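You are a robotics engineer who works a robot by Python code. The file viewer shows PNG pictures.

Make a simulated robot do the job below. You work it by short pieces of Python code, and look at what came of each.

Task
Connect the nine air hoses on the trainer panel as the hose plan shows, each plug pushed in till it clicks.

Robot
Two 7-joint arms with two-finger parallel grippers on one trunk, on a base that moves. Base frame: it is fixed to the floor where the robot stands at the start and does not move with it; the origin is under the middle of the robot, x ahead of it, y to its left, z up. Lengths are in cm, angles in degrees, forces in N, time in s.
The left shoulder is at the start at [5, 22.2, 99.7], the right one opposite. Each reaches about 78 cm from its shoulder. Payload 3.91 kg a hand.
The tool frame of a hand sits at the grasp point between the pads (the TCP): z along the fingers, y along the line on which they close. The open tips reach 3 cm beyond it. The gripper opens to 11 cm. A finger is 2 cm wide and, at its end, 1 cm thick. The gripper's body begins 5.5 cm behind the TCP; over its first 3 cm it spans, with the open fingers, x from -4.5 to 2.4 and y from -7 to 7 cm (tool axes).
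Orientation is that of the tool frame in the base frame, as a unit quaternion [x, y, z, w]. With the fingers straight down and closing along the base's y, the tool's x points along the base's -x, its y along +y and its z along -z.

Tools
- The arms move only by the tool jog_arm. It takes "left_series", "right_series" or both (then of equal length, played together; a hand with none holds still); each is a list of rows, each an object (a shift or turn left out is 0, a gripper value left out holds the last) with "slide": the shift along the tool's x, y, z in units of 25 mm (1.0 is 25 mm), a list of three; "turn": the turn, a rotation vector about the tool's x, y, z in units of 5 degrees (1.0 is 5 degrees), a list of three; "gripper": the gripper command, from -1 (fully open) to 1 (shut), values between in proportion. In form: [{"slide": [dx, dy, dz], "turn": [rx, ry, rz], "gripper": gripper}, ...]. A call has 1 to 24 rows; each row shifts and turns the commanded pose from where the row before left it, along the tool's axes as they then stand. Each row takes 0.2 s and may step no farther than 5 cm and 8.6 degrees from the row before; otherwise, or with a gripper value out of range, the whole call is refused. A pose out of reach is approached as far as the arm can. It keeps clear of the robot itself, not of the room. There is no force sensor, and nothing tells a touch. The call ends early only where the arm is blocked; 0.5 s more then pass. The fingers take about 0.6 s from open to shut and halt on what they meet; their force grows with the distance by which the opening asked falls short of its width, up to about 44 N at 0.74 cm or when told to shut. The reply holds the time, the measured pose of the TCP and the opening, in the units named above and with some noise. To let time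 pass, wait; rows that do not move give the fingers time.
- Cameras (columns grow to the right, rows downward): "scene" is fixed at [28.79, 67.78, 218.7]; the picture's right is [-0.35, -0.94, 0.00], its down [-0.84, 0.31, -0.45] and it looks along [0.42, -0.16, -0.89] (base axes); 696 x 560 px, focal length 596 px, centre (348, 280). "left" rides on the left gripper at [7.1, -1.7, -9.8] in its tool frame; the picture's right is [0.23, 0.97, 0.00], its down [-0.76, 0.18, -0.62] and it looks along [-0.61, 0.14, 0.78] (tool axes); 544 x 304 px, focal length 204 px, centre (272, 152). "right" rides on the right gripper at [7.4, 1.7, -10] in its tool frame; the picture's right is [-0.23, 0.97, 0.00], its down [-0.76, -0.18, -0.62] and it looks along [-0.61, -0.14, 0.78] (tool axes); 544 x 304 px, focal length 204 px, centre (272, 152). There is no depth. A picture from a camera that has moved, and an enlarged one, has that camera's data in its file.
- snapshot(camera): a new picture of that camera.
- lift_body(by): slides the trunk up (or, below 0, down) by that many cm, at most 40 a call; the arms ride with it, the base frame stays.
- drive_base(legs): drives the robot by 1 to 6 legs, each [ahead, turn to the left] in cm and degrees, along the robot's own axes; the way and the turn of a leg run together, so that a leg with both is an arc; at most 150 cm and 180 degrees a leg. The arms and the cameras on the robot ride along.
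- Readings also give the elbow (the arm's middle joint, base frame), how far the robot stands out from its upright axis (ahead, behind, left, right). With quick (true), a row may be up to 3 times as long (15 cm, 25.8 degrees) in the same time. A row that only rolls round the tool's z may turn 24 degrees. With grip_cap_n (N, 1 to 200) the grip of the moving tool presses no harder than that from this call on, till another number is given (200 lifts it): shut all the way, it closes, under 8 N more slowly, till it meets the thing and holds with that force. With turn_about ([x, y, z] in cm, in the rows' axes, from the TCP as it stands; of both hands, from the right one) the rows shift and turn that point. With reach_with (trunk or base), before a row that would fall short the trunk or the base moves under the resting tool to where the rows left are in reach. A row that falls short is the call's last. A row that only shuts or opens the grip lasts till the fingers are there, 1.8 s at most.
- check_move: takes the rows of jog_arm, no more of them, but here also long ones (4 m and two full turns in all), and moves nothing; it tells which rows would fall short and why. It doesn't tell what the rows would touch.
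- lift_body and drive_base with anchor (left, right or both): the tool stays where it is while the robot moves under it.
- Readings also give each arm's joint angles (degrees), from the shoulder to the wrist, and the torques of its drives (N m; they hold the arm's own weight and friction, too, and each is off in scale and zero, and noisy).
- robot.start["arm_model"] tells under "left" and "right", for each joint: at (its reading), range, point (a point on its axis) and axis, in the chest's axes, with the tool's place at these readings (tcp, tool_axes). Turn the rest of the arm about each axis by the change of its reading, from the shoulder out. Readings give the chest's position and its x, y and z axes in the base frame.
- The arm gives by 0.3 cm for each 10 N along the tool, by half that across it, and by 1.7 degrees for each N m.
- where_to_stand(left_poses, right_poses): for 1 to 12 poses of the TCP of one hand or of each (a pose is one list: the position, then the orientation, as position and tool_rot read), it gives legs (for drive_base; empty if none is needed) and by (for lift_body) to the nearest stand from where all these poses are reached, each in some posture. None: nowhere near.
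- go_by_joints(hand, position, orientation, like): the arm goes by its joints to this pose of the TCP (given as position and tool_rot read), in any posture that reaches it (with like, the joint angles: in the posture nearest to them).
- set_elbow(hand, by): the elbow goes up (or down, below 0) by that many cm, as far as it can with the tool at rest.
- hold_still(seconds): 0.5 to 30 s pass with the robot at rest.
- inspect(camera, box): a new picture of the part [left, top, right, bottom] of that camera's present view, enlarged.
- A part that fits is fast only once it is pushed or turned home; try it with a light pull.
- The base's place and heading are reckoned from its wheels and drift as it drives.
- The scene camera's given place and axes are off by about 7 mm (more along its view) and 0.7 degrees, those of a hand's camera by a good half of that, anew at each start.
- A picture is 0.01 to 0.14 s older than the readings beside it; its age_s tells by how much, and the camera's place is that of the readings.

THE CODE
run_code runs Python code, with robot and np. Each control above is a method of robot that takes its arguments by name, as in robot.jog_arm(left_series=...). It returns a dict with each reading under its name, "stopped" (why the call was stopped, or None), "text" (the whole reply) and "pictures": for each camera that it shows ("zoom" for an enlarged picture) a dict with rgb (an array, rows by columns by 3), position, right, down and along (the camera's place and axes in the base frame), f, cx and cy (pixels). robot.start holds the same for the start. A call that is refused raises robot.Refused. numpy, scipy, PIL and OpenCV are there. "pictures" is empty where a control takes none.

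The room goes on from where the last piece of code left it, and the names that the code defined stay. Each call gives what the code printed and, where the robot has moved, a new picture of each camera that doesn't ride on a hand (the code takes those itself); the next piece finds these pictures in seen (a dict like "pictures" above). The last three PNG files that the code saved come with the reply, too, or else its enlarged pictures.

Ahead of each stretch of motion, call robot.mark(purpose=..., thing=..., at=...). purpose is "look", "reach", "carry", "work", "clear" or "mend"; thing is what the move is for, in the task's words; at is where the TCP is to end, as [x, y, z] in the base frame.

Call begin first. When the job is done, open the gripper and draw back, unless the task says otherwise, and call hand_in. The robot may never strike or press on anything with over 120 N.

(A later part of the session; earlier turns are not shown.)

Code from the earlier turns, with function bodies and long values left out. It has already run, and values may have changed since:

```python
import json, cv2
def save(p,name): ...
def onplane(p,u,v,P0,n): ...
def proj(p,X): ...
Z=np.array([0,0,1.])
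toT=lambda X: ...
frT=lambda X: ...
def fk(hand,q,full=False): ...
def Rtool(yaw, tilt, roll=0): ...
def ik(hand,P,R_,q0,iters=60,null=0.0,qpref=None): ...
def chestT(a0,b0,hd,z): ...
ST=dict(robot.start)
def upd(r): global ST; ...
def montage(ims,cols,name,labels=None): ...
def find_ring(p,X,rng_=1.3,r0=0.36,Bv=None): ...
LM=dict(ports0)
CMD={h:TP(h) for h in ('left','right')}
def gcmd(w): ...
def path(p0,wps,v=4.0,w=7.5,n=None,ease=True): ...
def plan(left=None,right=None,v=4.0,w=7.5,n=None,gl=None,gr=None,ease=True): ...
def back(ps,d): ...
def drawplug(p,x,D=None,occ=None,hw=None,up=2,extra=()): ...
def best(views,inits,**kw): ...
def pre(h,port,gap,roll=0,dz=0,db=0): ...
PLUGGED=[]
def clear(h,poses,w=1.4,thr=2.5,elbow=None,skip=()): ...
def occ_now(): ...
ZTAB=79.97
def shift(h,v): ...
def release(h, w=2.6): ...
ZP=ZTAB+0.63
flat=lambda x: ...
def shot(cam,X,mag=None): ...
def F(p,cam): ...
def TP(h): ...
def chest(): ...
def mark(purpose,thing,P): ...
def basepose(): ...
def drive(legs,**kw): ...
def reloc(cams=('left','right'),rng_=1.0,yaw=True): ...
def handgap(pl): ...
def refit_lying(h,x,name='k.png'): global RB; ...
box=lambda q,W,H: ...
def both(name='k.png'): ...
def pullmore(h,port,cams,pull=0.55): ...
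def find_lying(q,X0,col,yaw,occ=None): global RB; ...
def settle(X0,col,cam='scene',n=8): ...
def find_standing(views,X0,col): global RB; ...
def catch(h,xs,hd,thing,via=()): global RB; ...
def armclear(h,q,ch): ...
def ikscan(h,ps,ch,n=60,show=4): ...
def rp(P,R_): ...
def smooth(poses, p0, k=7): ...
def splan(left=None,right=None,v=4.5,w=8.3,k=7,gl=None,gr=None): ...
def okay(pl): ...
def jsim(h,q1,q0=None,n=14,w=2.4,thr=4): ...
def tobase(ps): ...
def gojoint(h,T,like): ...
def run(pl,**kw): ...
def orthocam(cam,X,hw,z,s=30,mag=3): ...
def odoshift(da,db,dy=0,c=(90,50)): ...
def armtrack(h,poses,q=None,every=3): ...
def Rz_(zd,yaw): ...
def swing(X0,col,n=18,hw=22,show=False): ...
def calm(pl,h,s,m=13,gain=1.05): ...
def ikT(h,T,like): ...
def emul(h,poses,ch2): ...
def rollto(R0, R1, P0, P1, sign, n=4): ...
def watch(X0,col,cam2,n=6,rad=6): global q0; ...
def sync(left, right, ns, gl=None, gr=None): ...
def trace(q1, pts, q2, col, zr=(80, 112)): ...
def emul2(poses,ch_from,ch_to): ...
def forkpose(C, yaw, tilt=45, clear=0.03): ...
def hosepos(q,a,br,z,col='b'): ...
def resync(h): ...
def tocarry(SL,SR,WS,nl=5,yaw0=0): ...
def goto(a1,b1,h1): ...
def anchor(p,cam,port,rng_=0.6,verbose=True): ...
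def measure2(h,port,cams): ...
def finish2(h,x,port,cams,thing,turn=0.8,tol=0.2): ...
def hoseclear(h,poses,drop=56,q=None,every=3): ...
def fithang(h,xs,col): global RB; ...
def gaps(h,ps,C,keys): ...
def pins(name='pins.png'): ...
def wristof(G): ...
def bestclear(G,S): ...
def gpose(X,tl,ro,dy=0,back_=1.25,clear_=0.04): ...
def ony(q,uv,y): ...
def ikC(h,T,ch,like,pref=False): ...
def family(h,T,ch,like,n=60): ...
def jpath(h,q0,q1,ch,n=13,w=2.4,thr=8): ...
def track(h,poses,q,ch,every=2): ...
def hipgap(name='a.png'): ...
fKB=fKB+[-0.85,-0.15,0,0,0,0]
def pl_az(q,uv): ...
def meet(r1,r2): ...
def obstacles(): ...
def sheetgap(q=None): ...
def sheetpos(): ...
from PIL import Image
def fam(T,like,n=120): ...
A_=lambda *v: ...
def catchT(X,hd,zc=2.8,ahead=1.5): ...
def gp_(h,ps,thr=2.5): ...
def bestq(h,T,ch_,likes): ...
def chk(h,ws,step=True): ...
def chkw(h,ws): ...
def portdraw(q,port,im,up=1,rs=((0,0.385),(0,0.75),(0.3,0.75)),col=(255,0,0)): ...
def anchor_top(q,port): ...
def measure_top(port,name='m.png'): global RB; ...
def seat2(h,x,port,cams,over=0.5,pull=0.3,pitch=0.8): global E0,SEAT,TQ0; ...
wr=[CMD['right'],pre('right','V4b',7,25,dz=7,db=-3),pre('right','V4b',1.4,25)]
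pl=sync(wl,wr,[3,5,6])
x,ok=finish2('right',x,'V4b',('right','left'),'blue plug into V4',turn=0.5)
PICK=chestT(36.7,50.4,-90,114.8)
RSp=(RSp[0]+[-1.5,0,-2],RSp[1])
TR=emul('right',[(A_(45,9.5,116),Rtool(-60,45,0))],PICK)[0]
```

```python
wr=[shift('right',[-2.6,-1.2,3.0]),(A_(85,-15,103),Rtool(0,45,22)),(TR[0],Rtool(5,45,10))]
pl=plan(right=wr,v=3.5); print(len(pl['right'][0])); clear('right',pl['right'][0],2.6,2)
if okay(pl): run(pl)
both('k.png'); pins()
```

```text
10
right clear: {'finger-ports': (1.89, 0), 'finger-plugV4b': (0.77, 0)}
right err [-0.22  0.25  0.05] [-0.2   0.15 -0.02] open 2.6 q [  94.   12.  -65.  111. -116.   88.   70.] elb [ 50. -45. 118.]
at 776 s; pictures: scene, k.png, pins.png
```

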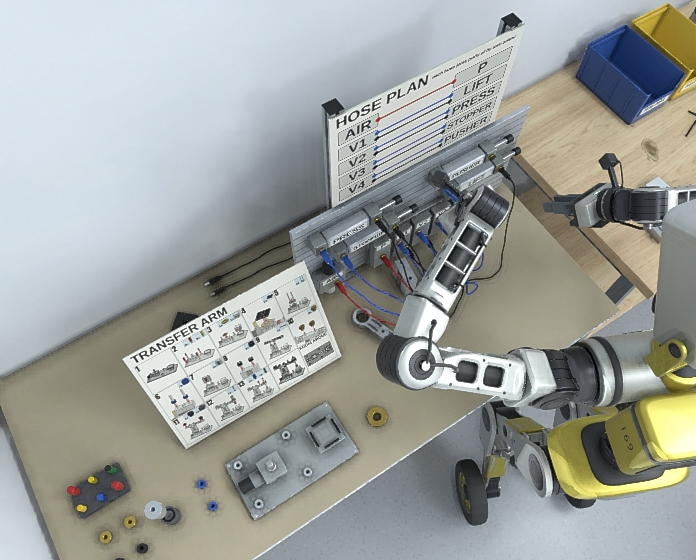

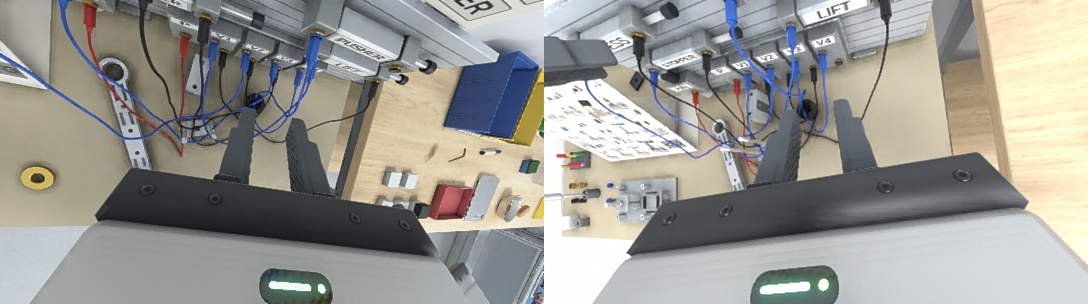

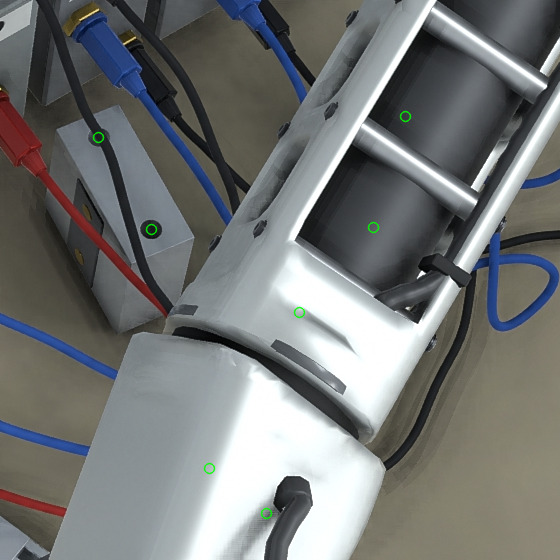

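```python
q=shot('scene',A_(117,52,ZP)); save(q,'z.png')
fK1=find_lying(q,(115.5,52.2),'k',88); fK2=find_lying(q,(119,52),'k',88); print(fK1,fK2)
montage([drawplug(q,fK1,None,None),drawplug(q,fK2,None,None)],2,'m.png')
ql=np.array(ST['left_joint angles']); qr=np.array(ST['right_joint angles']); ch=chest()
for st in ((35.2,-8,-25),(35.2,-8,-30),(35.2,-8,-35),(35.2,-8,-18)):
    c_=chestT(*st,114.8); print(st)
    for ro in (-15,-25,-35):
        tg=emul('left',[pre('left','PUSHk',8,ro,dz=6,db=3),pre('left','PUSHk',3,ro),pre('left','PUSHk',-2.6,ro)],c_); q=ql.copy()
        for P,R_ in path(CMD['left'],tg,4,7.5,30,False): q,e=ik('left',ch[1].T@(P-ch[0]),ch[1].T@R_,q,null=0.1)
        print('   L',ro,np.round(q),round(e,2),chkw('left',tg)[:90])
    for ro in (10,20):
        tg=emul('right',[pre('right','V4k',8,ro,dz=7,db=-2),pre('right','V4k',3,ro),pre('right','V4k',-2.8,ro)],c_); q=qr.copy()
        for P,R_ in path(CMD['right'],tg,4,7.5,30,False): q,e=ik('right',ch[1].T@(P-ch[0]),ch[1].T@R_,q,null=0.1)
        print('   R',ro,np.round(q),round(e,2),chkw('right',tg)[:90])
```

```text
best [118.85  53.26  80.6   75.    -0.     0.73] d [ 0.26  0.97 -0.  ] scores [np.float64(14.7), np.float64(10.3), np.float64(8.4)]
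best [118.56  52.45  80.6   93.63  -0.    -0.64] d [-0.06  1.   -0.  ] scores [np.float64(12.2), np.float64(8.6), np.float64(7.2)]
[118.85  53.26  80.6   75.    -0.     0.73] [118.56  52.45  80.6   93.63  -0.    -0.64]
(35.2, -8, -25)
   L -15 [ -61.  147.   66.   73.  110.  -71. -117.] 0.67 ok
   L -25 [ -54.  144.   55.   79.  121.  -56. -120.] 0.0 ok
   L -35 [ -55.  137.   55.   84.  123.  -47. -122.] 0.0 ok
   R 10 [  67.  -18.  -83.   45. -144.   46.   55.] 0.0 ok
   R 20 [  64.  -15.  -78.   48. -140.   41.   54.] 0.0 ok
(35.2, -8, -30)
   L -15 [ -50.  143.   50.   79.  118.  -64. -117.] 0.0 ok
   L -25 [ -49.  137.   49.   85.  119.  -56. -117.] 0.0 ok
   L -35 [ -49.  130.   49.   89.  122.  -47. -119.] 0.0 ok
   R 10 [  69.  -23.  -88.   35. -136.   41.   51.] 6.79 right hand would fall short: row 3 (row 3: joint 2 at its end (1 is at the shoulder); shor
   R 20 [  66.  -23.  -82.   37. -132.   36.   47.] 1.05 ok
(35.2, -8, -35)
   L -15 [ -44.  137.   44.   85.  116.  -64. -114.] 0.0 ok
   L -25 [ -42.  130.   43.   90.  117.  -56. -115.] 0.0 ok
   L -35 [ -41.  123.   42.   94.  119.  -47. -117.] 0.0 ok
   R 10 [  74.  -23. -101.   37. -126.   38.   56.] 11.83 right hand would fall short: row 3 (row 3: joint 2 at its end (1 is at the shoulder); shor
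   R 20 [  69.  -23.  -89.   29. -120.   32.   42.] 13.16 right hand would fall short: row 3 (row 3: joint 2 at its end (1 is at the shoulder); shor
(35.2, -8, -18)
   L -15 [ -66.  147.   76.   66.  106.  -74. -119.] 12.3 left hand would fall short: row 2, 3 (row 2: joint 1, 2 at its end (1 is at the shoulder);
   L -25 [ -66.  147.   73.   70.  112.  -64. -120.] 5.75 left hand would fall short: row 3 (row 3: joint 1, 2 at its end (1 is at the shoulder); sh
   L -35 [ -63.  147.   65.   75.  123.  -50. -124.] 0.26 ok
   R 10 [  65.   -7.  -80.   58. -149.   52.   61.] 0.0 ok
   R 20 [  62.   -4.  -75.   60. -147.   46.   60.] 0.0 ok
at 776 s; pictures: scene, z.png, m.png
```

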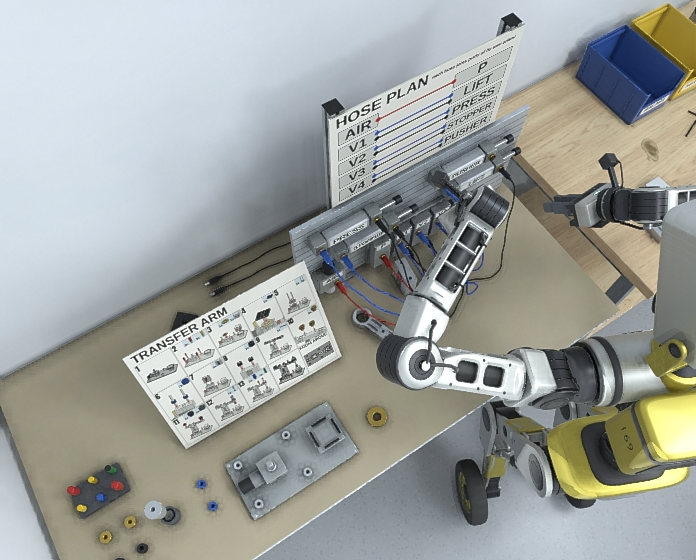

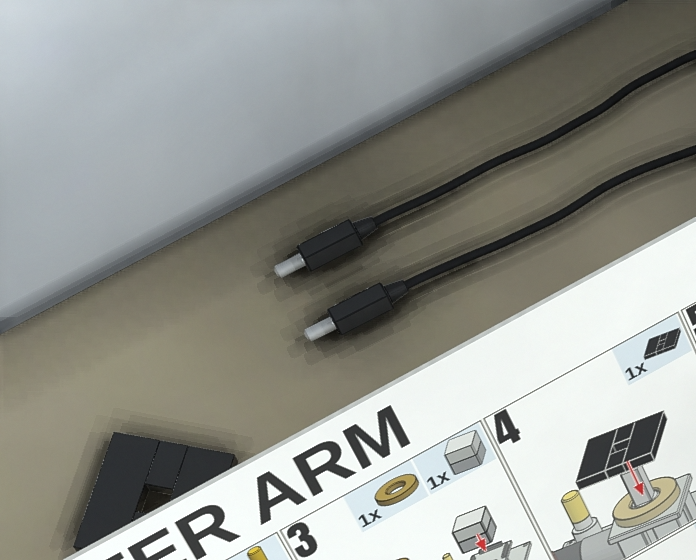

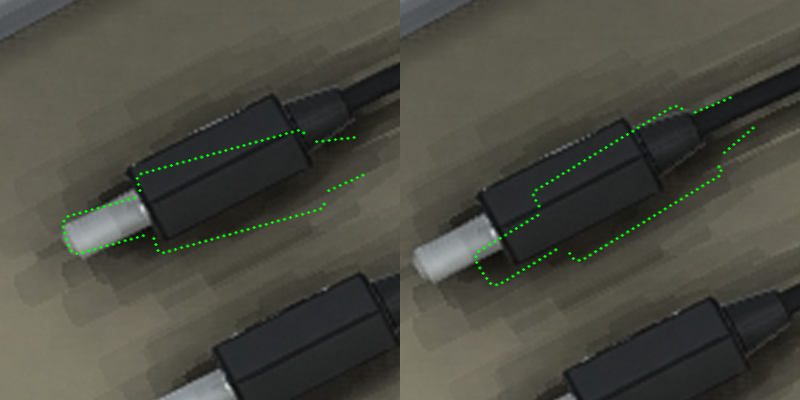

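```python
RB=np.eye(3); q=shot('scene',A_(117,52,ZP))
fK1=best([(q,None)],[fKB*[1,1,1,1,0,0]],prior=flat,rs=(10,6,4,3,2)); fK2=best([(q,None)],[A_(119,53.2,ZP,88,0,0)],prior=flat,rs=(10,6,4,3,2))
montage([drawplug(q,fK1,None,None),drawplug(q,fK2,None,None)],2,'m.png')
O=obstacles(); keys=list(O)
for tl,ro,dy in ((15,-8,-6),(16,-8,-4),(15,-6,-3),(17,-8,-6)):
    G=gpose(fK1,tl,ro,dy); print(tl,ro,dy,np.round(G[0],2),gp_('left',G,4.5))
    for a0 in (36.7,37.3):
        c_=chestT(a0,50.4,-90,114.8); fm=family('left',G,c_,[15,130,-100,45,120,-30,-70],40)
        if fm: b_=max(fm,key=lambda t:t[1]); print('     ',a0,np.round(b_[0]),b_[1:])
```

```text
best [115.55  53.48  80.6   87.9   -0.    -1.21] d [ 0.04  1.   -0.  ] scores [np.float64(24.6)]
best [119.02  53.27  80.6   88.44  -0.     3.17] d [ 0.03  1.   -0.  ] scores [np.float64(25.0)]
15 -8 -6 [115.    51.49  83.45] {'finger-table': -0.1, 'body-wall': 3.0}
      36.7 [  1. 101. -95.  51. 164. -41. -86.] (-0.4, 'sheet', array([ 88.,  46., 119.]))
      37.3 [  3. 103. -96.  54. 162. -39. -85.] (0.0, 'sheet', array([ 89.,  46., 119.]))
16 -8 -4 [115.02  51.42  83.45] {'finger-table': -0.1, 'body-wall': 3.0}
      36.7 [ -4. 101. -90.  51. 164. -42. -83.] (-0.4, 'sheet', array([ 89.,  45., 118.]))
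      37.3 [ -2. 102. -92.  54. 162. -40. -82.] (-0.0, 'sheet', array([ 89.,  45., 119.]))
15 -6 -3 [115.14  51.45  83.41] {'finger-table': -0.0, 'finger-wall': 4.5, 'body-wall': 2.6}
      36.7 [  13.   99. -102.   46.  158.  -47.  -82.] (-0.4, 'sheet', array([ 89.,  46., 117.]))
      37.3 [  0. 100. -94.  49. 164. -45. -84.] (0.0, 'sheet', array([ 89.,  46., 118.]))
17 -8 -6 [114.99  51.38  83.45] {'finger-table': -0.1, 'body-wall': 3.0}
      36.7 [ -8. 101. -87.  52. 164. -41. -85.] (-0.5, 'sheet', array([ 89.,  45., 119.]))
      37.3 [ 13. 103. -99.  55. 150. -41. -77.] (-0.1, 'sheet', array([ 89.,  47., 119.]))
at 776 s; pictures: m.png
```

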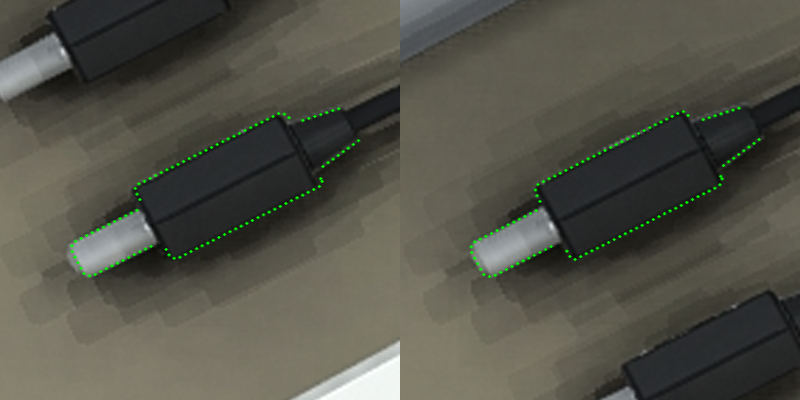

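```python
res=[]
Osh=obstacles()['sheet']
def sg(q,c_):
    W=fk('left',q,True)[2]@c_[1].T+c_[0]; return float(Osh(np.linspace(W[5],W[3],60)).min())
for ro in (-10,-8,-5,-2,2):
    G=gpose(fK1,15,ro,-5); wl_=gp_('left',G,6).get('body-wall')
    for b0_ in (47,50.4,54):
        for z in (112,114.8,117.5,120):
            c_=chestT(37.0,b0_,-90,z); bs=None
            for j1 in (-15,0,12,25,40):
                q,e=ikC('left',G,c_,[j1,102,-95-j1*0.5,50,158-j1*0.6,-42,-82])
                if e<0.05 and q[4]<161 and (bs is None or sg(q,c_)>bs[0]): bs=(sg(q,c_),q)
            if bs: res.append((round(bs[0],2),ro,wl_,b0_,z,np.round(bs[1]).tolist()))
res.sort(reverse=True)
for r_ in res[:14]: print(r_)
print([r_ for r_ in res if r_[1]==-8 and r_[3]==50.4])
```

```text
(4.43, -8, 3.0, 50.4, 120, [28.0, 93.0, -119.0, 44.0, 160.0, -40.0, -83.0])
(4.43, -10, 3.3, 54, 120, [-17.0, 94.0, -71.0, 48.0, 153.0, -38.0, -74.0])
(4.43, -10, 3.3, 50.4, 120, [14.0, 94.0, -106.0, 48.0, 160.0, -36.0, -81.0])
(4.41, -8, 3.0, 54, 120, [-16.0, 92.0, -70.0, 44.0, 152.0, -42.0, -76.0])
(4.4, -8, 3.0, 50.4, 117.5, [15.0, 97.0, -104.0, 49.0, 158.0, -40.0, -82.0])
(4.39, -8, 3.0, 54, 117.5, [-16.0, 97.0, -74.0, 49.0, 157.0, -42.0, -78.0])
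(4.36, -10, 3.3, 54, 117.5, [-16.0, 99.0, -74.0, 52.0, 158.0, -37.0, -76.0])
(4.36, -10, 3.3, 50.4, 117.5, [14.0, 99.0, -103.0, 52.0, 156.0, -37.0, -80.0])
(4.26, -10, 3.3, 47, 117.5, [31.0, 100.0, -123.0, 51.0, 160.0, -36.0, -86.0])
(4.25, -8, 3.0, 47, 117.5, [47.0, 100.0, -133.0, 47.0, 154.0, -41.0, -84.0])
(4.22, -5, 2.5, 50.4, 117.5, [29.0, 95.0, -116.0, 42.0, 157.0, -47.0, -84.0])
(4.21, -5, 2.5, 54, 117.5, [-15.0, 94.0, -72.0, 42.0, 156.0, -48.0, -80.0])
(4.21, -8, 3.0, 54, 114.8, [-14.0, 102.0, -77.0, 52.0, 161.0, -42.0, -80.0])
(4.21, -8, 3.0, 50.4, 114.8, [14.0, 102.0, -101.0, 52.0, 155.0, -42.0, -81.0])
[(4.43, -8, 3.0, 50.4, 120, [28.0, 93.0, -119.0, 44.0, 160.0, -40.0, -83.0]), (4.4, -8, 3.0, 50.4, 117.5, [15.0, 97.0, -104.0, 49.0, 158.0, -40.0, -82.0]), (4.21, -8, 3.0, 50.4, 114.8, [14.0, 102.0, -101.0, 52.0, 155.0, -42.0, -81.0]), (3.88, -8, 3.0, 50.4, 112, [14.0, 107.0, -99.0, 55.0, 153.0, -43.0, -80.0])]
at 776 s; pictures: none, as the robot has not moved
```

```python
b0,Rb=basepose(); hd=np.degrees(np.arctan2(Rb[1,0],Rb[0,0])); print(b0,hd)
G=gpose(fK1,15,-8,-5)
mark('reach','black hose behind the sheet',G[0]); r=drive([[0,round(float(-91.6-hd),1)],[-38,0]]); hipgap(); print(chest()[0]); both('k.png')
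```

```text
[35.35 -5.9   0.  ] -24.663662126731868
base [36.41 32.21] -91.8 out [44.1, 29.3, 55.9, 32.7]
[ 36.32  32.26 114.65]
at 781 s; pictures: scene, a.png, k.png
```

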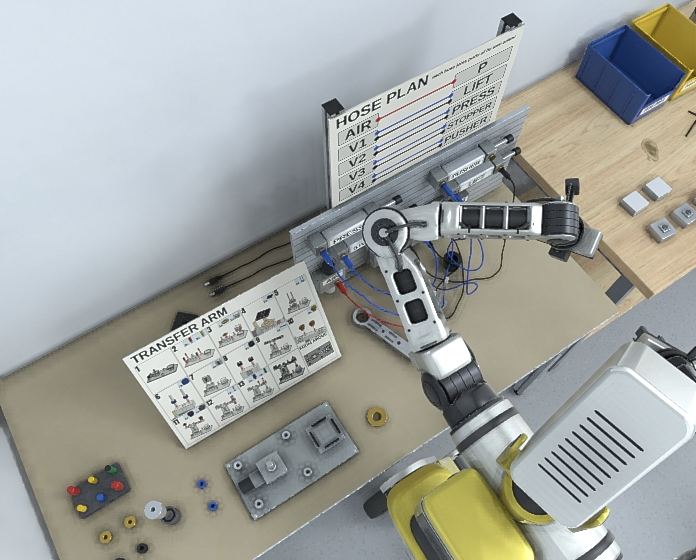

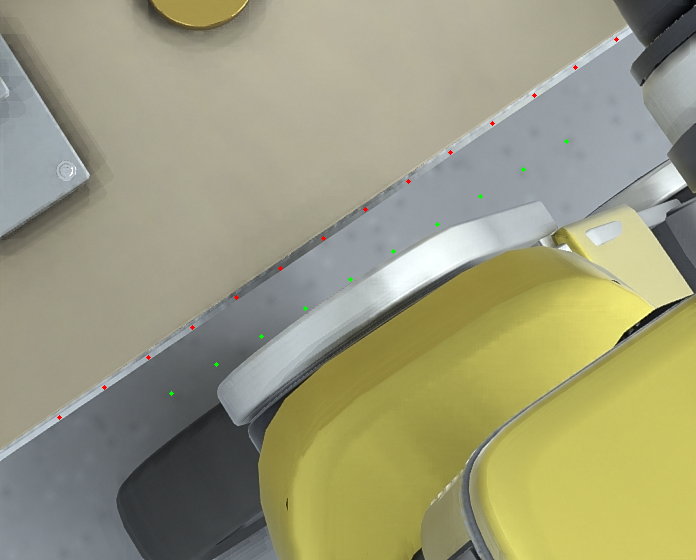

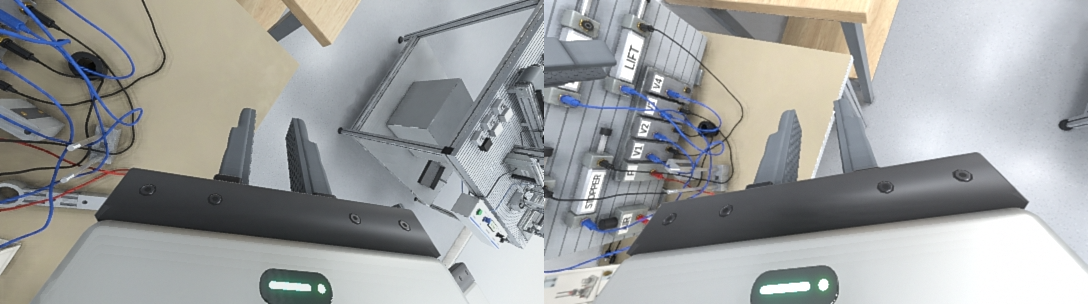

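```python
r=drive([[-18.2,0.5]]); hipgap(); print(chest()[0], sheetpos()); reloc(rng_=1.6)
ch=chest(); ql=np.array(ST['left_joint angles']); print(CMD['left'][0],CMD['right'][0],ql)
```

```text
base [36.67 50.44] -91.8 out [44.2, 29.3, 55.9, 32.7]
[ 36.89  50.75 114.7 ] [np.float64(150.3), np.float64(107.0), np.float64(63.8)]
reloc [('r', 'V4k')] [0.38 0.91] 0.03 [-0.  0. -0.  0.  0.  0.] rms 0.14
[ 67.34   9.75 119.09] [ 44.15   9.7  115.98] [  -5.   115.4   35.3  117.6  106.8  -77.  -110.7]
at 783 s; pictures: scene, a.png
```

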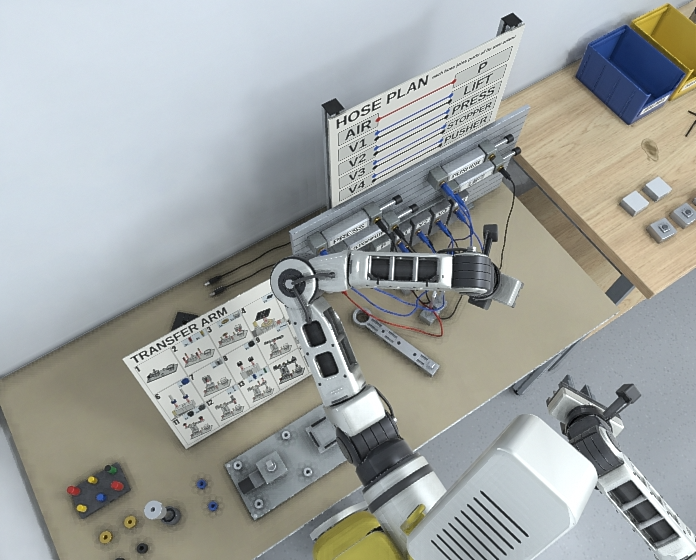

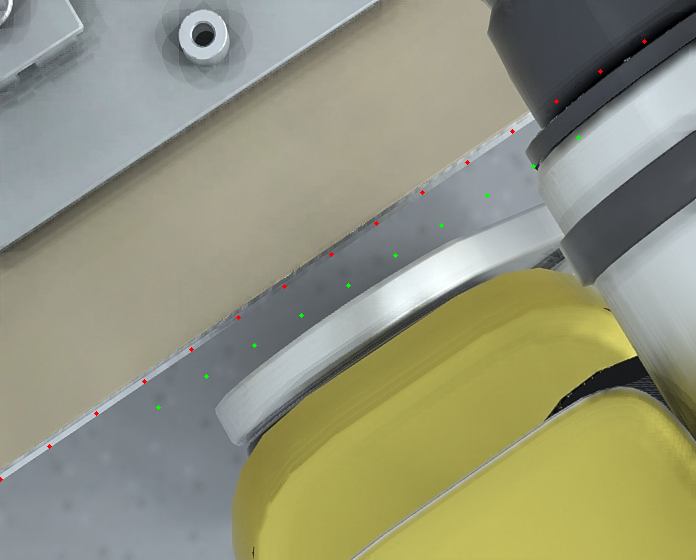

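```python
res=[]
for ro in (-12,-8,-5):
    G=gpose(fK1,15,ro,-5); wl_=gp_('left',G,6).get('body-wall')
    for hd in (-91.8,-85,-80,-75):
        for z in (114.8,117.5,120,122):
            c_=chestT(36.4,50.6,hd,z); bs=None
            for j1 in (-45,-30,-15,0,12,25,40):
                q,e=ikC('left',G,c_,[j1,102,-95-j1*0.8,50,155,-42,-82])
                if e<0.05 and q[4]<162 and (bs is None or sg(q,c_)>bs[0]): bs=(sg(q,c_),q)
            if bs: res.append((round(bs[0],2),ro,wl_,hd,z,np.round(bs[1]).tolist()))
res.sort(reverse=True)
for r_ in res[:12]: print(r_)
for r_ in res:
    if r_[1]==-8 and r_[3]==-91.8: print('  ',r_)
```

```text
(4.27, -8, 3.0, -80, 117.5, [-52.0, 101.0, -27.0, 48.0, 144.0, -44.0, -72.0])
(4.23, -8, 3.0, -85, 117.5, [-40.0, 99.0, -50.0, 47.0, 158.0, -42.0, -80.0])
(4.23, -12, 3.7, -80, 120, [-58.0, 99.0, -21.0, 51.0, 138.0, -37.0, -65.0])
(4.2, -12, 3.7, -85, 120, [-43.0, 97.0, -45.0, 51.0, 152.0, -34.0, -74.0])
(4.19, -12, 3.7, -80, 117.5, [-49.0, 105.0, -37.0, 55.0, 150.0, -35.0, -70.0])
(4.16, -8, 3.0, -80, 114.8, [-45.0, 106.0, -41.0, 52.0, 155.0, -43.0, -77.0])
(4.16, -8, 3.0, -85, 120, [-43.0, 92.0, -35.0, 43.0, 143.0, -44.0, -74.0])
(4.13, -12, 3.7, -75, 117.5, [-60.0, 109.0, -21.0, 55.0, 144.0, -37.0, -66.0])
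(4.12, -12, 3.7, -85, 117.5, [-28.0, 101.0, -61.0, 55.0, 154.0, -34.0, -75.0])
(4.1, -12, 3.7, -85, 122, [-46.0, 91.0, -32.0, 47.0, 137.0, -36.0, -68.0])
(4.08, -8, 3.0, -75, 114.8, [-56.0, 110.0, -25.0, 51.0, 148.0, -45.0, -72.0])
(4.07, -8, 3.0, -85, 114.8, [-25.0, 102.0, -64.0, 51.0, 158.0, -42.0, -80.0])
   (3.82, -8, 3.0, -91.8, 117.5, [41.0, 97.0, -130.0, 44.0, 158.0, -43.0, -83.0])
   (3.69, -8, 3.0, -91.8, 114.8, [27.0, 101.0, -114.0, 48.0, 157.0, -43.0, -83.0])
at 783 s; pictures: none, as the robot has not moved
```

```python
odoshift(-0.3,0,0)
ch=chest(); c_=chestT(ch[0][0],ch[0][1],-82.5,ch[0][2]); G=gpose(fK1,15,-8,-5)
WIN=[(A_(81,25,125),Rz_([.55,-.3,-.78],-25)),(A_(94,39,122),Rz_([.6,0,-.8],22)),(A_(107,49,115),Rz_([.35,.17,-.92],66)),(G[0]+[-2.5,0,22],G[1])]
start=emul2([CMD['left']],ch,c_)[0]; ps=path(start,WIN,4,7.5,24,False); q=track('left',ps,ql,c_,every=3); clear('left',ps,2.4,5)
print(chkw('left',emul('left',ps,c_)))
print(chkw('left',emul('left',ps[1::2]+[(G[0]+[0,0,9],G[1]),(G[0]+[0,0,3],G[1]),G],c_)))
```

```text
0 [ 74.  17. 120.] [   2.  117.   30.  118.  106.  -80. -107.] 0.0 (20.6, 'plate', array([ 85.,  51., 129.]))
   3 [ 78.  22. 123.] [ 13. 121.  23. 120. 103. -92. -98.] 0.0 (20.6, 'plate', array([ 84.,  54., 131.]))
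   6 [ 83.  27. 125.] [  23.  121.   17.  121.   98. -104.  -90.] 0.0 (20.6, 'plate', array([ 84.,  56., 130.]))
   9 [ 88.  32. 123.] [  42.  114.   -0.  122.   90. -115.  -83.] 0.0 (17.8, 'sheet', array([ 85.,  59., 125.]))
   12 [ 93.  38. 122.] [  60.  120.  -21.  119.   85. -115.  -77.] 0.0 (17.5, 'sheet', array([ 84.,  63., 124.]))
   15 [ 98.  42. 120.] [  65.  126.  -36.  111.   83. -109.  -72.] 0.0 (16.5, 'plan', array([ 82.,  66., 123.]))
   18 [104.  47. 117.] [  65.  128.  -46.   98.   82. -104.  -67.] 0.0 (14.4, 'plan', array([ 82.,  67., 123.]))
   21 [109.  50. 111.] [ 63. 124. -57.  81.  83. -98. -63.] 0.0 (14.4, 'wall', array([ 83.,  65., 123.]))
   23 [113.  51. 105.] [ 60. 117. -65.  67.  86. -94. -61.] 0.0 (9.0, 'wall', array([ 85.,  62., 121.]))
left clear: {}
ok
ok
at 783 s; pictures: scene
```

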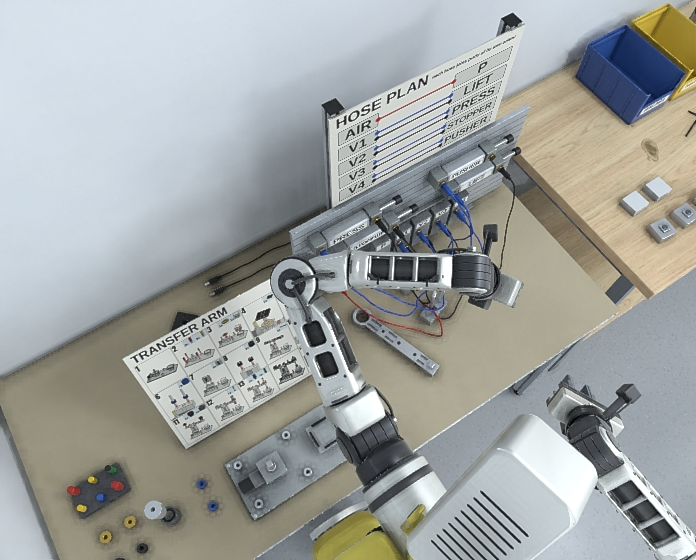

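```python
r=drive([[0,9.3]]); ch=chest(); print(ch[0],np.degrees(np.arctan2(ch[1][1,0],ch[1][0,0])))
OLD=chestT(36.6,50.4,-89.7,ch[0][2]); RSn=emul2([RSp],OLD,ch)[0]; print(RSn[0])
ro=rollto(CMD['right'][1],RSn[1],CMD['right'][0],RSn[0],-1,n=4)
pl=sync(WIN,ro,[6,7,7,7],gl=gcmd(2.4),gr=gcmd(4.0)); ok=okay(pl); print(ok); handgap(pl); clear('left',pl['left'][0],2.4,5)
```

```text
base [36.75 50.65] -82.2 out [44.3, 29.3, 55.8, 32.8]
[ 36.55  50.72 114.69] -82.30301551393846
[ 58.2   19.96 112.56]
rows 28 max [(np.float64(2.8), np.float64(6.9)), (np.float64(0.5), np.float64(8.5))]
True
hand gap [15.0, 16.0, 17.3, 18.2, 17.6, 17.3, 18.1, 19.1, 20.1, 21.3, 22.7, 24.3, 25.8, 27.8, 30.0, 32.4, 35.2, 38.1, 41.2, 44.1, 45.6, 46.3, 47.1, 47.5, 48.1, 48.9, 49.6, 50.1]
left clear: {}
at 784 s; pictures: scene
```

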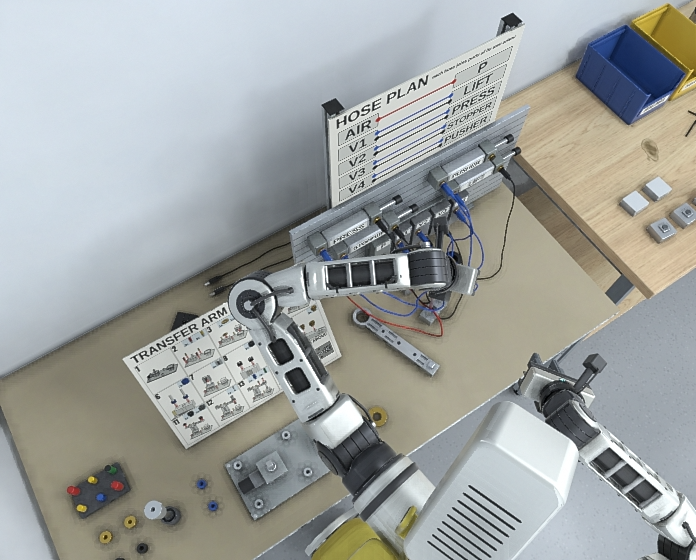

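```python
mark('reach','black hose behind the sheet',G[0]); r=run(pl); print(sheetgap(),chest()[0])
RB=np.eye(3); occ=occ_now(); q=shot('left',A_(116,53,ZP),4); save(q,'z.png')
ini=[fK1*[1,1,1,1,0,0]+[da,db,0,0,0,0] for da in (-0.8,-0.4,0,0.4,0.8) for db in (-0.8,0,0.8)]
xk=best([(q,occ)],ini,prior=flat,rs=(10,6,4,3,2)); Image.fromarray(drawplug(q,xk,None,occ)).save('m.png'); print(xk-fK1); both('k.png')
```

```text
left err [0.02 0.07 0.07] [ 0.09 -0.13  0.28] open 2.44 q [ 57. 118. -64.  68.  88. -92. -61.] elb [ 88.  59. 122.]
right err [ 0.03  0.18 -0.11] [-0.02  0.12 -0.09] open 4.02 q [ 115.    2.  -87.  110. -106.   63. -112.] elb [ 20.  18. 127.]
(16.76, array([ 84.9,  62.1, 122.4]), array([109.5,  46.9, 123.6])) [ 36.68  50.66 114.88]
best [116.18  52.67  80.6   88.2   -0.    -0.29] d [ 0.03  1.   -0.  ] scores [np.float64(14.6), np.float64(12.7), np.float64(11.4), np.float64(11.2), np.float64(9.2), np.float64(8.5), np.float64(7.6), np.float64(7.4), np.float64(7.2), np.float64(6.8), np.float64(6.8), np.float64(6.0), np.float64(5.1), np.float64(4.7), np.float64(3.4)]
[ 0.63 -0.8   0.    0.3   0.    0.92]
at 791 s; pictures: scene, z.png, m.png, k.png
```

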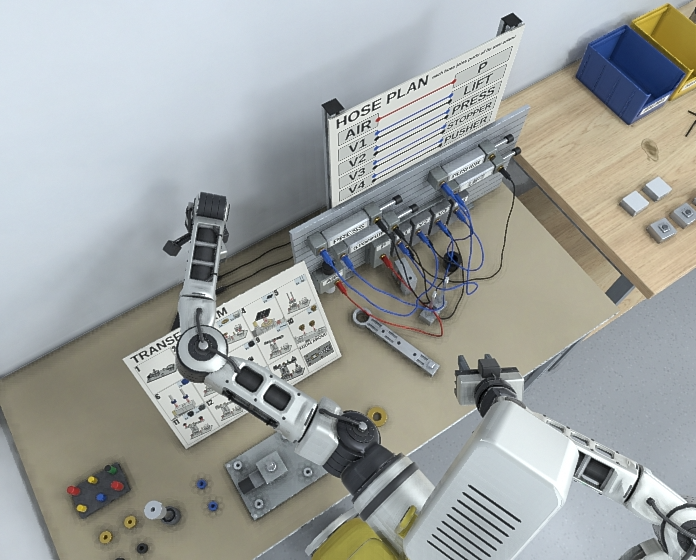

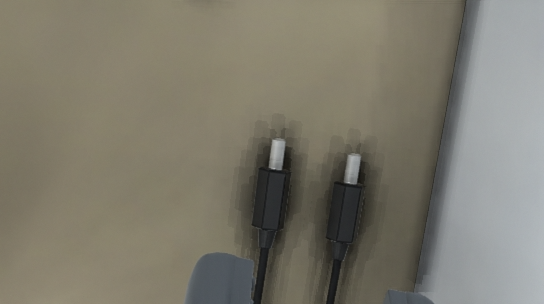

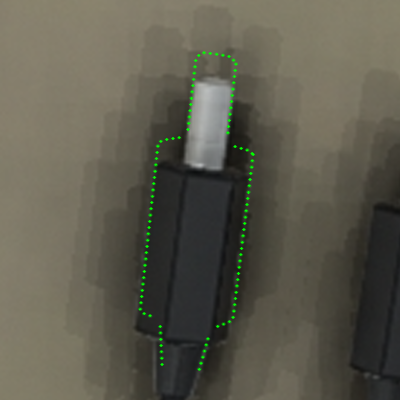

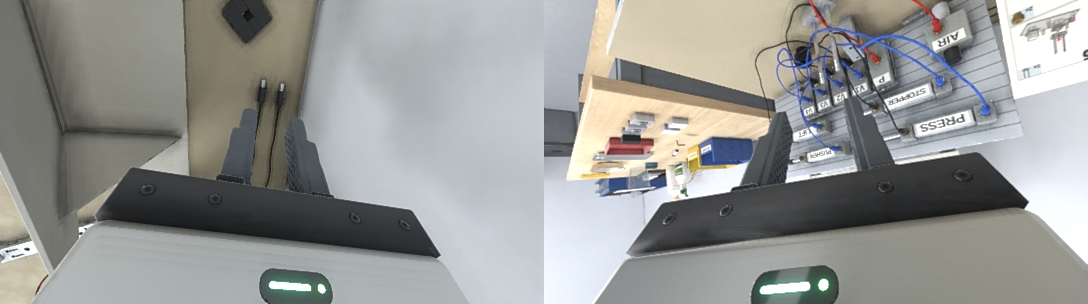

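```python
xk=best([(q,occ)],[xk*[1,1,1,1,0,0]+[-0.05,db,0,0,0,0] for db in (-0.3,-0.45,-0.6)],prior=flat,rs=(6,4,3,2)); 
xk2=best([(q,occ)],[fK2*[1,1,1,1,0,0]+np.r_[(xk-fK1)[:2],0,0,0,0]],prior=flat,rs=(6,4,3,2)); print(xk-fK1,xk2-fK2)
montage([drawplug(q,xk,None,occ),drawplug(q,xk2,None,occ)],2,'m.png')
qr_=shot('right',LM['V4k'],6); uv,s,r_,C=find_ring(qr_,frT(LM['V4k']),2.0,0.385); print(s,r_,toT(C)-LM['V4k'],toT(onplane(qr_,*uv,frT(LM['V4k']),Z))-LM['V4k'])
p=F(robot.snapshot(camera='left')['pictures']['left'],'left'); im=cv2.resize(p['rgb'],None,fx=2.5,fy=2.5,interpolation=cv2.INTER_CUBIC); dxy=np.r_[(xk-fK1)[:2],0]
for b_ in np.arange(36,77,1.): cv2.circle(im,tuple(np.int32(proj(p,frT(A_(98.7,b_,106.2)+dxy))*2.5)),2,(255,0,0),-1); cv2.circle(im,tuple(np.int32(proj(p,frT(A_(122.8,b_,ZTAB)+dxy))*2.5)),2,(0,255,0),-1)
Image.fromarray(im).save('l.png')
```

```text
best [116.16  52.35  80.6   87.35   0.01   4.61] d [0.05 1.   0.  ] scores [np.float64(25.6), np.float64(23.8), np.float64(22.8)]
best [119.61  52.01  80.6   87.27   0.01  -0.66] d [0.05 1.   0.  ] scores [np.float64(20.4)]
[ 0.61 -1.13 -0.   -0.55  0.01  5.82] [ 0.59 -1.26 -0.   -1.17  0.01 -3.82]
66.4626649911126 0.394461732541481 [ 0.   -1.41 -0.32] [-0.52 -0.97  0.  ]
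at 791 s; pictures: m.png, l.png
```

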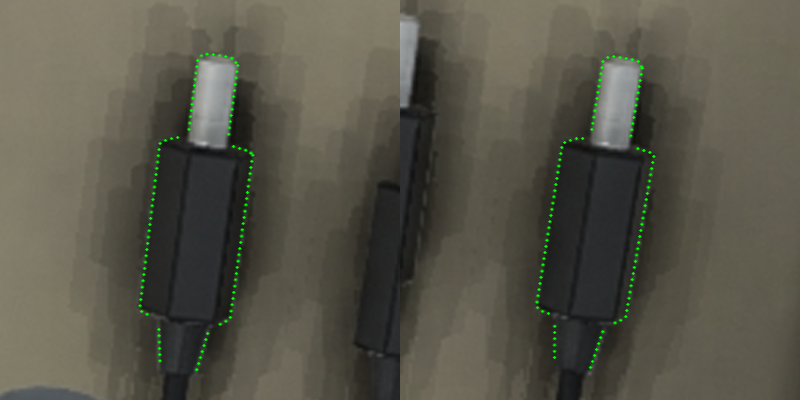

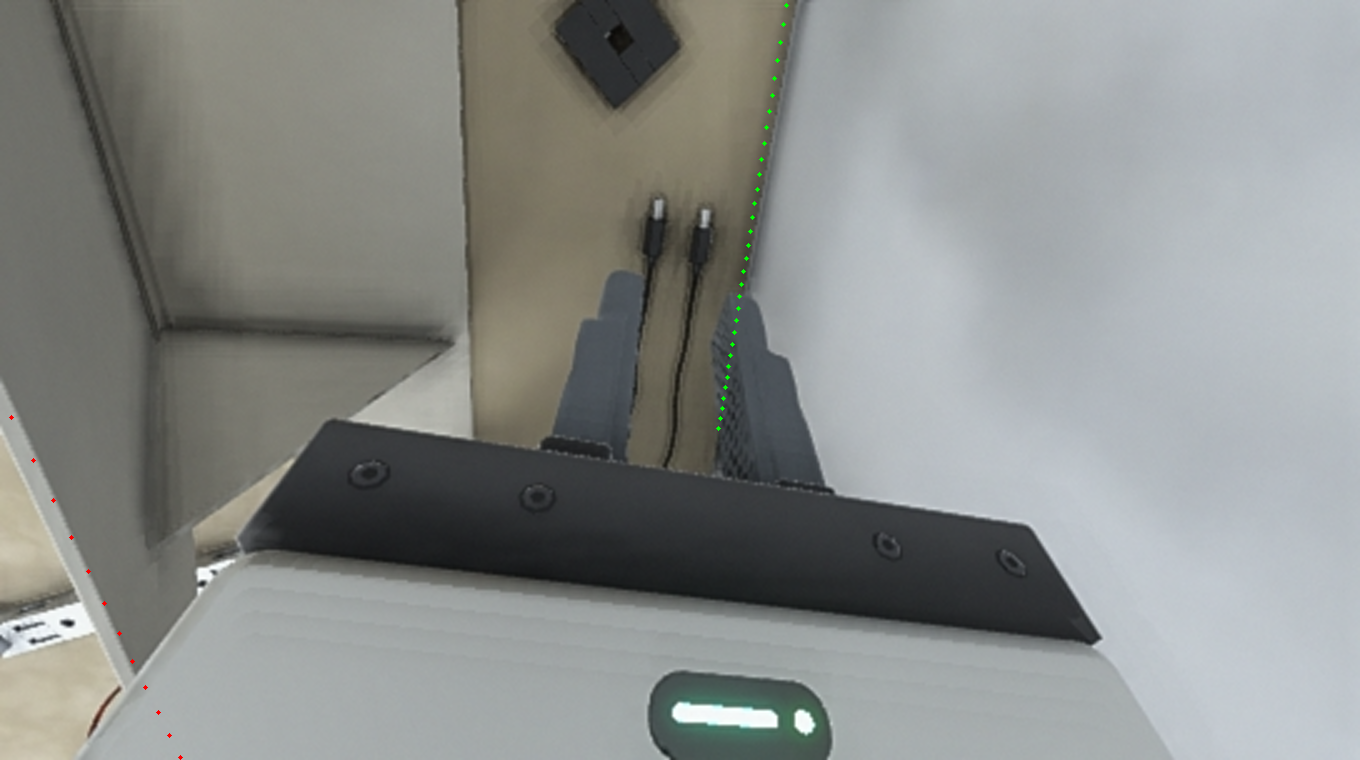

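```python
odoshift(-0.61,1.13,0.9,c=(116,52.4)); ch=chest(); hd=np.degrees(np.arctan2(ch[1][1,0],ch[1][0,0])); print(ch[0],hd,basepose()[0]); hipgap()
G=gpose(fK1,15,-8,-5)
for fw in (0,4,6,8,10):
    for z in (114.8,117.5):
        c_=chestT(ch[0][0]+fw*np.cos(np.radians(hd)),ch[0][1]+fw*np.sin(np.radians(hd)),hd,z); bs=None
        for j1 in (-60,-45,-30,-15,0,12,25,40):
            q,e=ikC('left',G,c_,[j1,102,-95-j1*0.8,50,155,-42,-82])
            if e<0.05 and q[4]<162 and (bs is None or sg(q,c_)>bs[0]): bs=(sg(q,c_),q)
        print(fw,z,np.round(c_[0],1),None if bs is None else (round(bs[0],2),np.round(bs[1])))
```

```text
[ 36.11  50.54 114.88] -81.3919605675612 [36.18 50.53  0.  ]
0 114.8 [ 36.1  50.5 114.8] (3.95, array([-43., 105., -45.,  50., 157., -43., -78.]))
0 117.5 [ 36.1  50.5 117.5] (4.11, array([-60., 102., -29.,  46., 158., -43., -79.]))
4 114.8 [ 36.7  46.6 114.8] (4.34, array([-25., 103., -63.,  53., 157., -41., -82.]))
4 117.5 [ 36.7  46.6 117.5] (4.53, array([-39., 100., -50.,  50., 158., -40., -82.]))
6 114.8 [ 37.   44.6 114.8] (4.45, array([-11., 103., -75.,  54., 154., -40., -83.]))
6 117.5 [ 37.   44.6 117.5] (4.66, array([-25.,  99., -64.,  51., 157., -39., -84.]))
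8 114.8 [ 37.3  42.6 114.8] (4.57, array([ -9., 103., -81.,  55., 159., -39., -87.]))
8 117.5 [ 37.3  42.6 117.5] (4.76, array([-10.,  98., -78.,  51., 157., -38., -86.]))
10 114.8 [ 37.6  40.7 114.8] (4.6, array([  5., 103., -93.,  55., 157., -38., -88.]))
10 117.5 [ 37.6  40.7 117.5] (4.81, array([  4.,  98., -93.,  51., 157., -37., -88.]))
at 791 s; pictures: a.png
```

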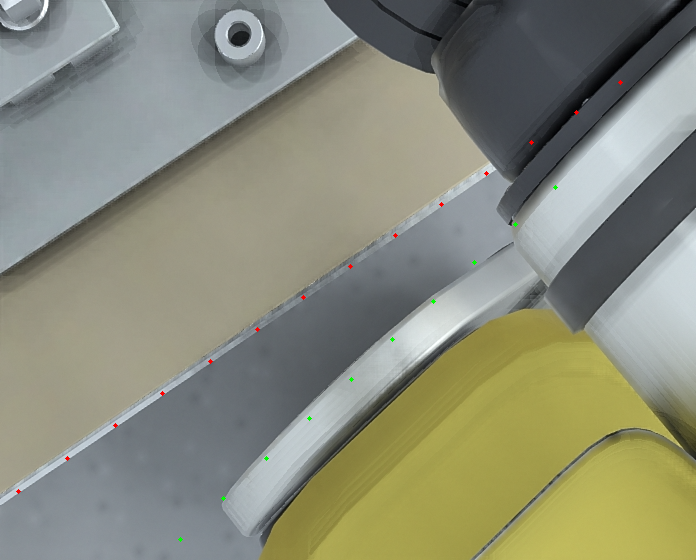

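```python
r=drive([[5,0]],anchor='left'); ch=chest(); print(ch[0],CMD['left'][0],np.round(ST['left_joint angles']),sheetgap())
occ=occ_now(); q=shot('left',A_(116,53,ZP),4)
xk=best([(q,occ)],[fK1*[1,1,1,1,0,0]+[da,db,0,0,0,0] for da in (-0.3,0,0.3) for db in (-0.4,0,0.4)],prior=flat,rs=(8,6,4,3,2)); print(xk-fK1); Image.fromarray(drawplug(q,xk,None,occ)).save('m.png')
G=gpose(xk,15,-8,-5); ws_=[(G[0]+[-1,0,14],G[1]),(G[0]+[-0.3,0,9],G[1])]
print(chkw('left',ws_+[(G[0]+[0,0,3],G[1]),G])); track('left',path(CMD['left'],ws_+[G],4,7.5,12,False),np.array(ST['left_joint angles']),ch,every=2);
```

```text
base [36.74 45.54] -81.4 out [38.8, 29.3, 80.1, 29.3]
[ 36.89  45.67 114.79] [111.92  52.4  105.5 ] [ 60. 124. -71.  70.  90. -89. -65.] (16.97, array([ 83.1,  60.6, 122.9]), array([109. ,  47.9, 123.5]))
best [115.48  53.29  80.6   88.07   0.01   4.68] d [0.03 1.   0.  ] scores [np.float64(27.1), np.float64(24.3), np.float64(17.1), np.float64(13.3), np.float64(12.7), np.float64(10.9), np.float64(10.8), np.float64(9.8), np.float64(9.3)]
[-0.07 -0.19 -0.    0.17  0.01  5.89]
ok
   0 [112.  52. 104.] [ 61. 123. -74.  70.  90. -87. -64.] 0.0 (9.1, 'wall', array([ 83.,  60., 122.]))
   2 [113.  52. 100.] [ 60. 121. -79.  68.  92. -81. -64.] 0.0 (8.2, 'wall', array([ 84.,  59., 122.]))
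   4 [114.  51.  96.] [ 59. 117. -85.  65.  95. -74. -64.] 0.0 (6.7, 'sheet', array([ 85.,  58., 121.]))
   6 [115.  51.  93.] [ 57. 114. -91.  63.  99. -67. -64.] 0.0 (4.5, 'sheet', array([ 86.,  57., 120.]))
   8 [115.  51.  89.] [ 55. 110. -97.  60. 104. -61. -64.] 0.0 (2.3, 'sheet', array([ 87.,  55., 119.]))
   10 [115.  51.  85.] [  52.  105. -103.   57.  111.  -54.  -66.] 0.0 (0.1, 'sheet', array([ 88.,  53., 118.]))
   11 [115.  51.  83.] [  50.  102. -106.   54.  116.  -51.  -67.] 0.0 (-0.9, 'sheet', array([ 88.,  52., 117.]))
at 792 s; pictures: scene, m.png
```

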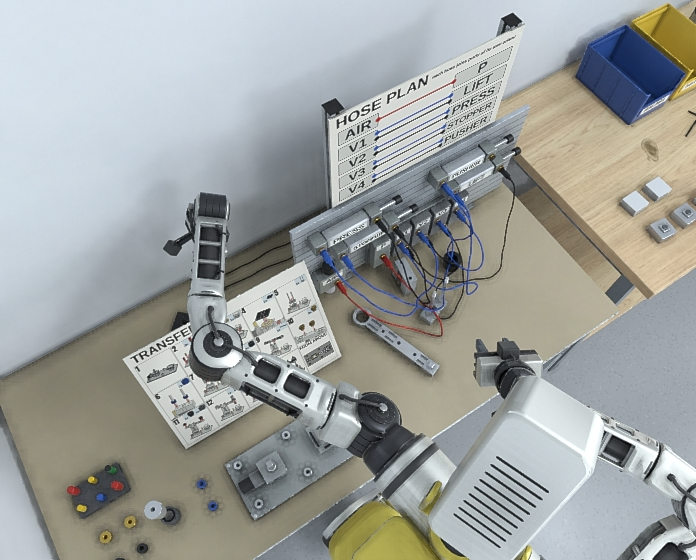

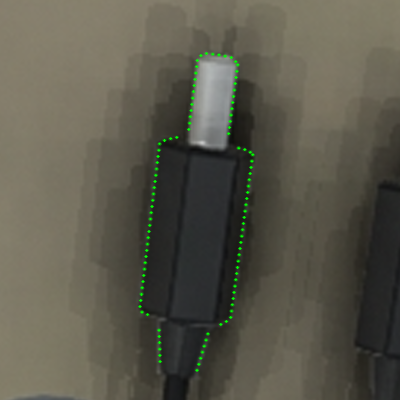

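```python
pl=plan(left=[(G[0]+[-1,0,14],G[1]),(G[0]+[0,0,4.5],G[1])],v=2.5); r=run(pl); print(sheetgap())
r=upd(robot.set_elbow(hand='left',by=6)); print(r['text'][:160]); print(np.round(ST['left_joint angles']),sheetgap(),TP('left')[0]-CMD['left'][0],chest()[0])
xk=refit_lying('left',xk); print(xk, sheetpos())
```

```text
left err [ 0.23 -0.03  0.  ] [ 0.14 -0.03  0.29] open 2.44 q [  70.  109. -105.   58.   97.  -64.  -64.] elb [ 90.  51. 117.]
(5.18, array([ 86.9,  55.8, 117. ]), array([112.1,  46.7, 106. ]))
clock: 796.7
left_position: [106.09, 67.72, 87.95]
left_tool_rot: [0.693, 0.706, 0.142, -0.043]
left_opening: 2.44
left_joint angles: [-5.5, 108.8, -76.5, 57.9,
[ -6. 109. -76.  58. 150. -44. -80.] (7.43, array([ 88.3,  47.1, 122.5]), array([112. ,  46.7, 106. ])) [ 0.18 -0.05  0.  ] [ 36.88  45.72 114.8 ]
best [115.57  53.42  80.6   87.99   0.01  -5.5 ] d [0.04 1.   0.  ] scores [np.float64(21.5)]
[115.57  53.42  80.6   87.99   0.01  -5.5 ] [np.float64(150.3), np.float64(107.0), np.float64(63.8)]
at 797 s; pictures: scene, k.png
```

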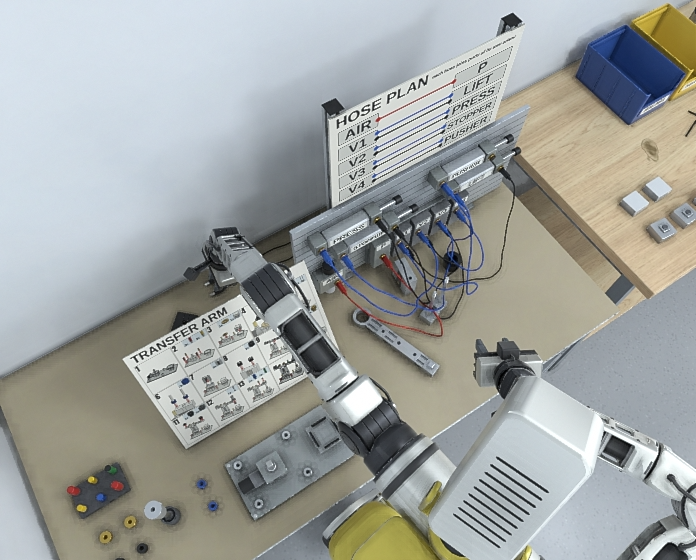

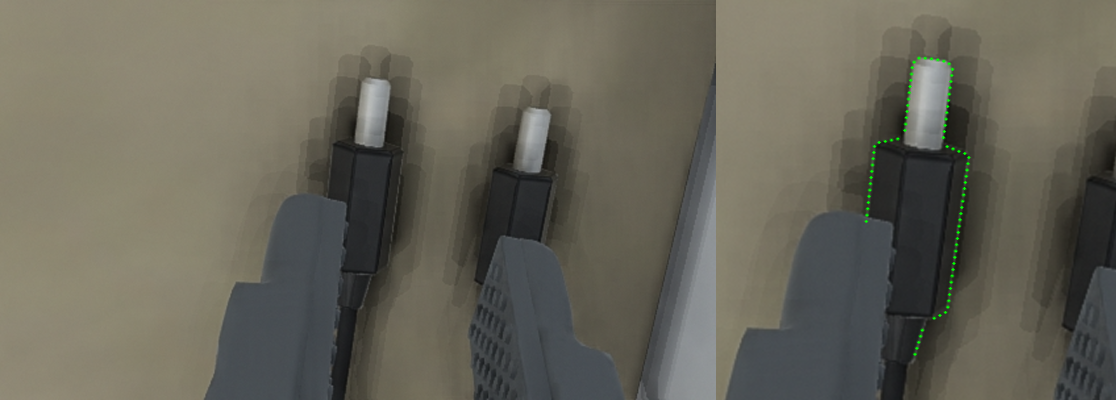

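```python
G=gpose(xk,15,-8,-4.5); G=(G[0]+[-0.1,0,0],G[1]); print(G[0],gp_('left',G,3.5))
r=run(plan(left=[(G[0]+[-0.15,0,1.3],G[1])],n=3)); print(sheetgap(),sheetpos(),chest()[0])
x=refit_lying('left',xk); P,R_=TP('left'); print(R_.T@(x[:3]-P))
```

```text
[114.94  51.42  83.45] {'finger-table': -0.1, 'body-wall': 3.1}
left err [-0.07  0.17  0.02] [ 0.13 -0.21 -0.07] open 2.44 q [ -2. 105. -78.  56. 145. -42. -77.] elb [ 91.  43. 120.]
(5.11, array([ 88.5,  47.7, 120.2]), array([111.6,  46.9, 102.9])) [np.float64(150.3), np.float64(107.0), np.float64(63.6)] [ 36.78  45.63 114.61]
best [115.39  53.38  80.6   88.61   0.05  -2.38] d [0.02 1.   0.  ] scores [np.float64(25.9)]
[ 0.7  -0.14  4.53]
at 798 s; pictures: scene, k.png
```

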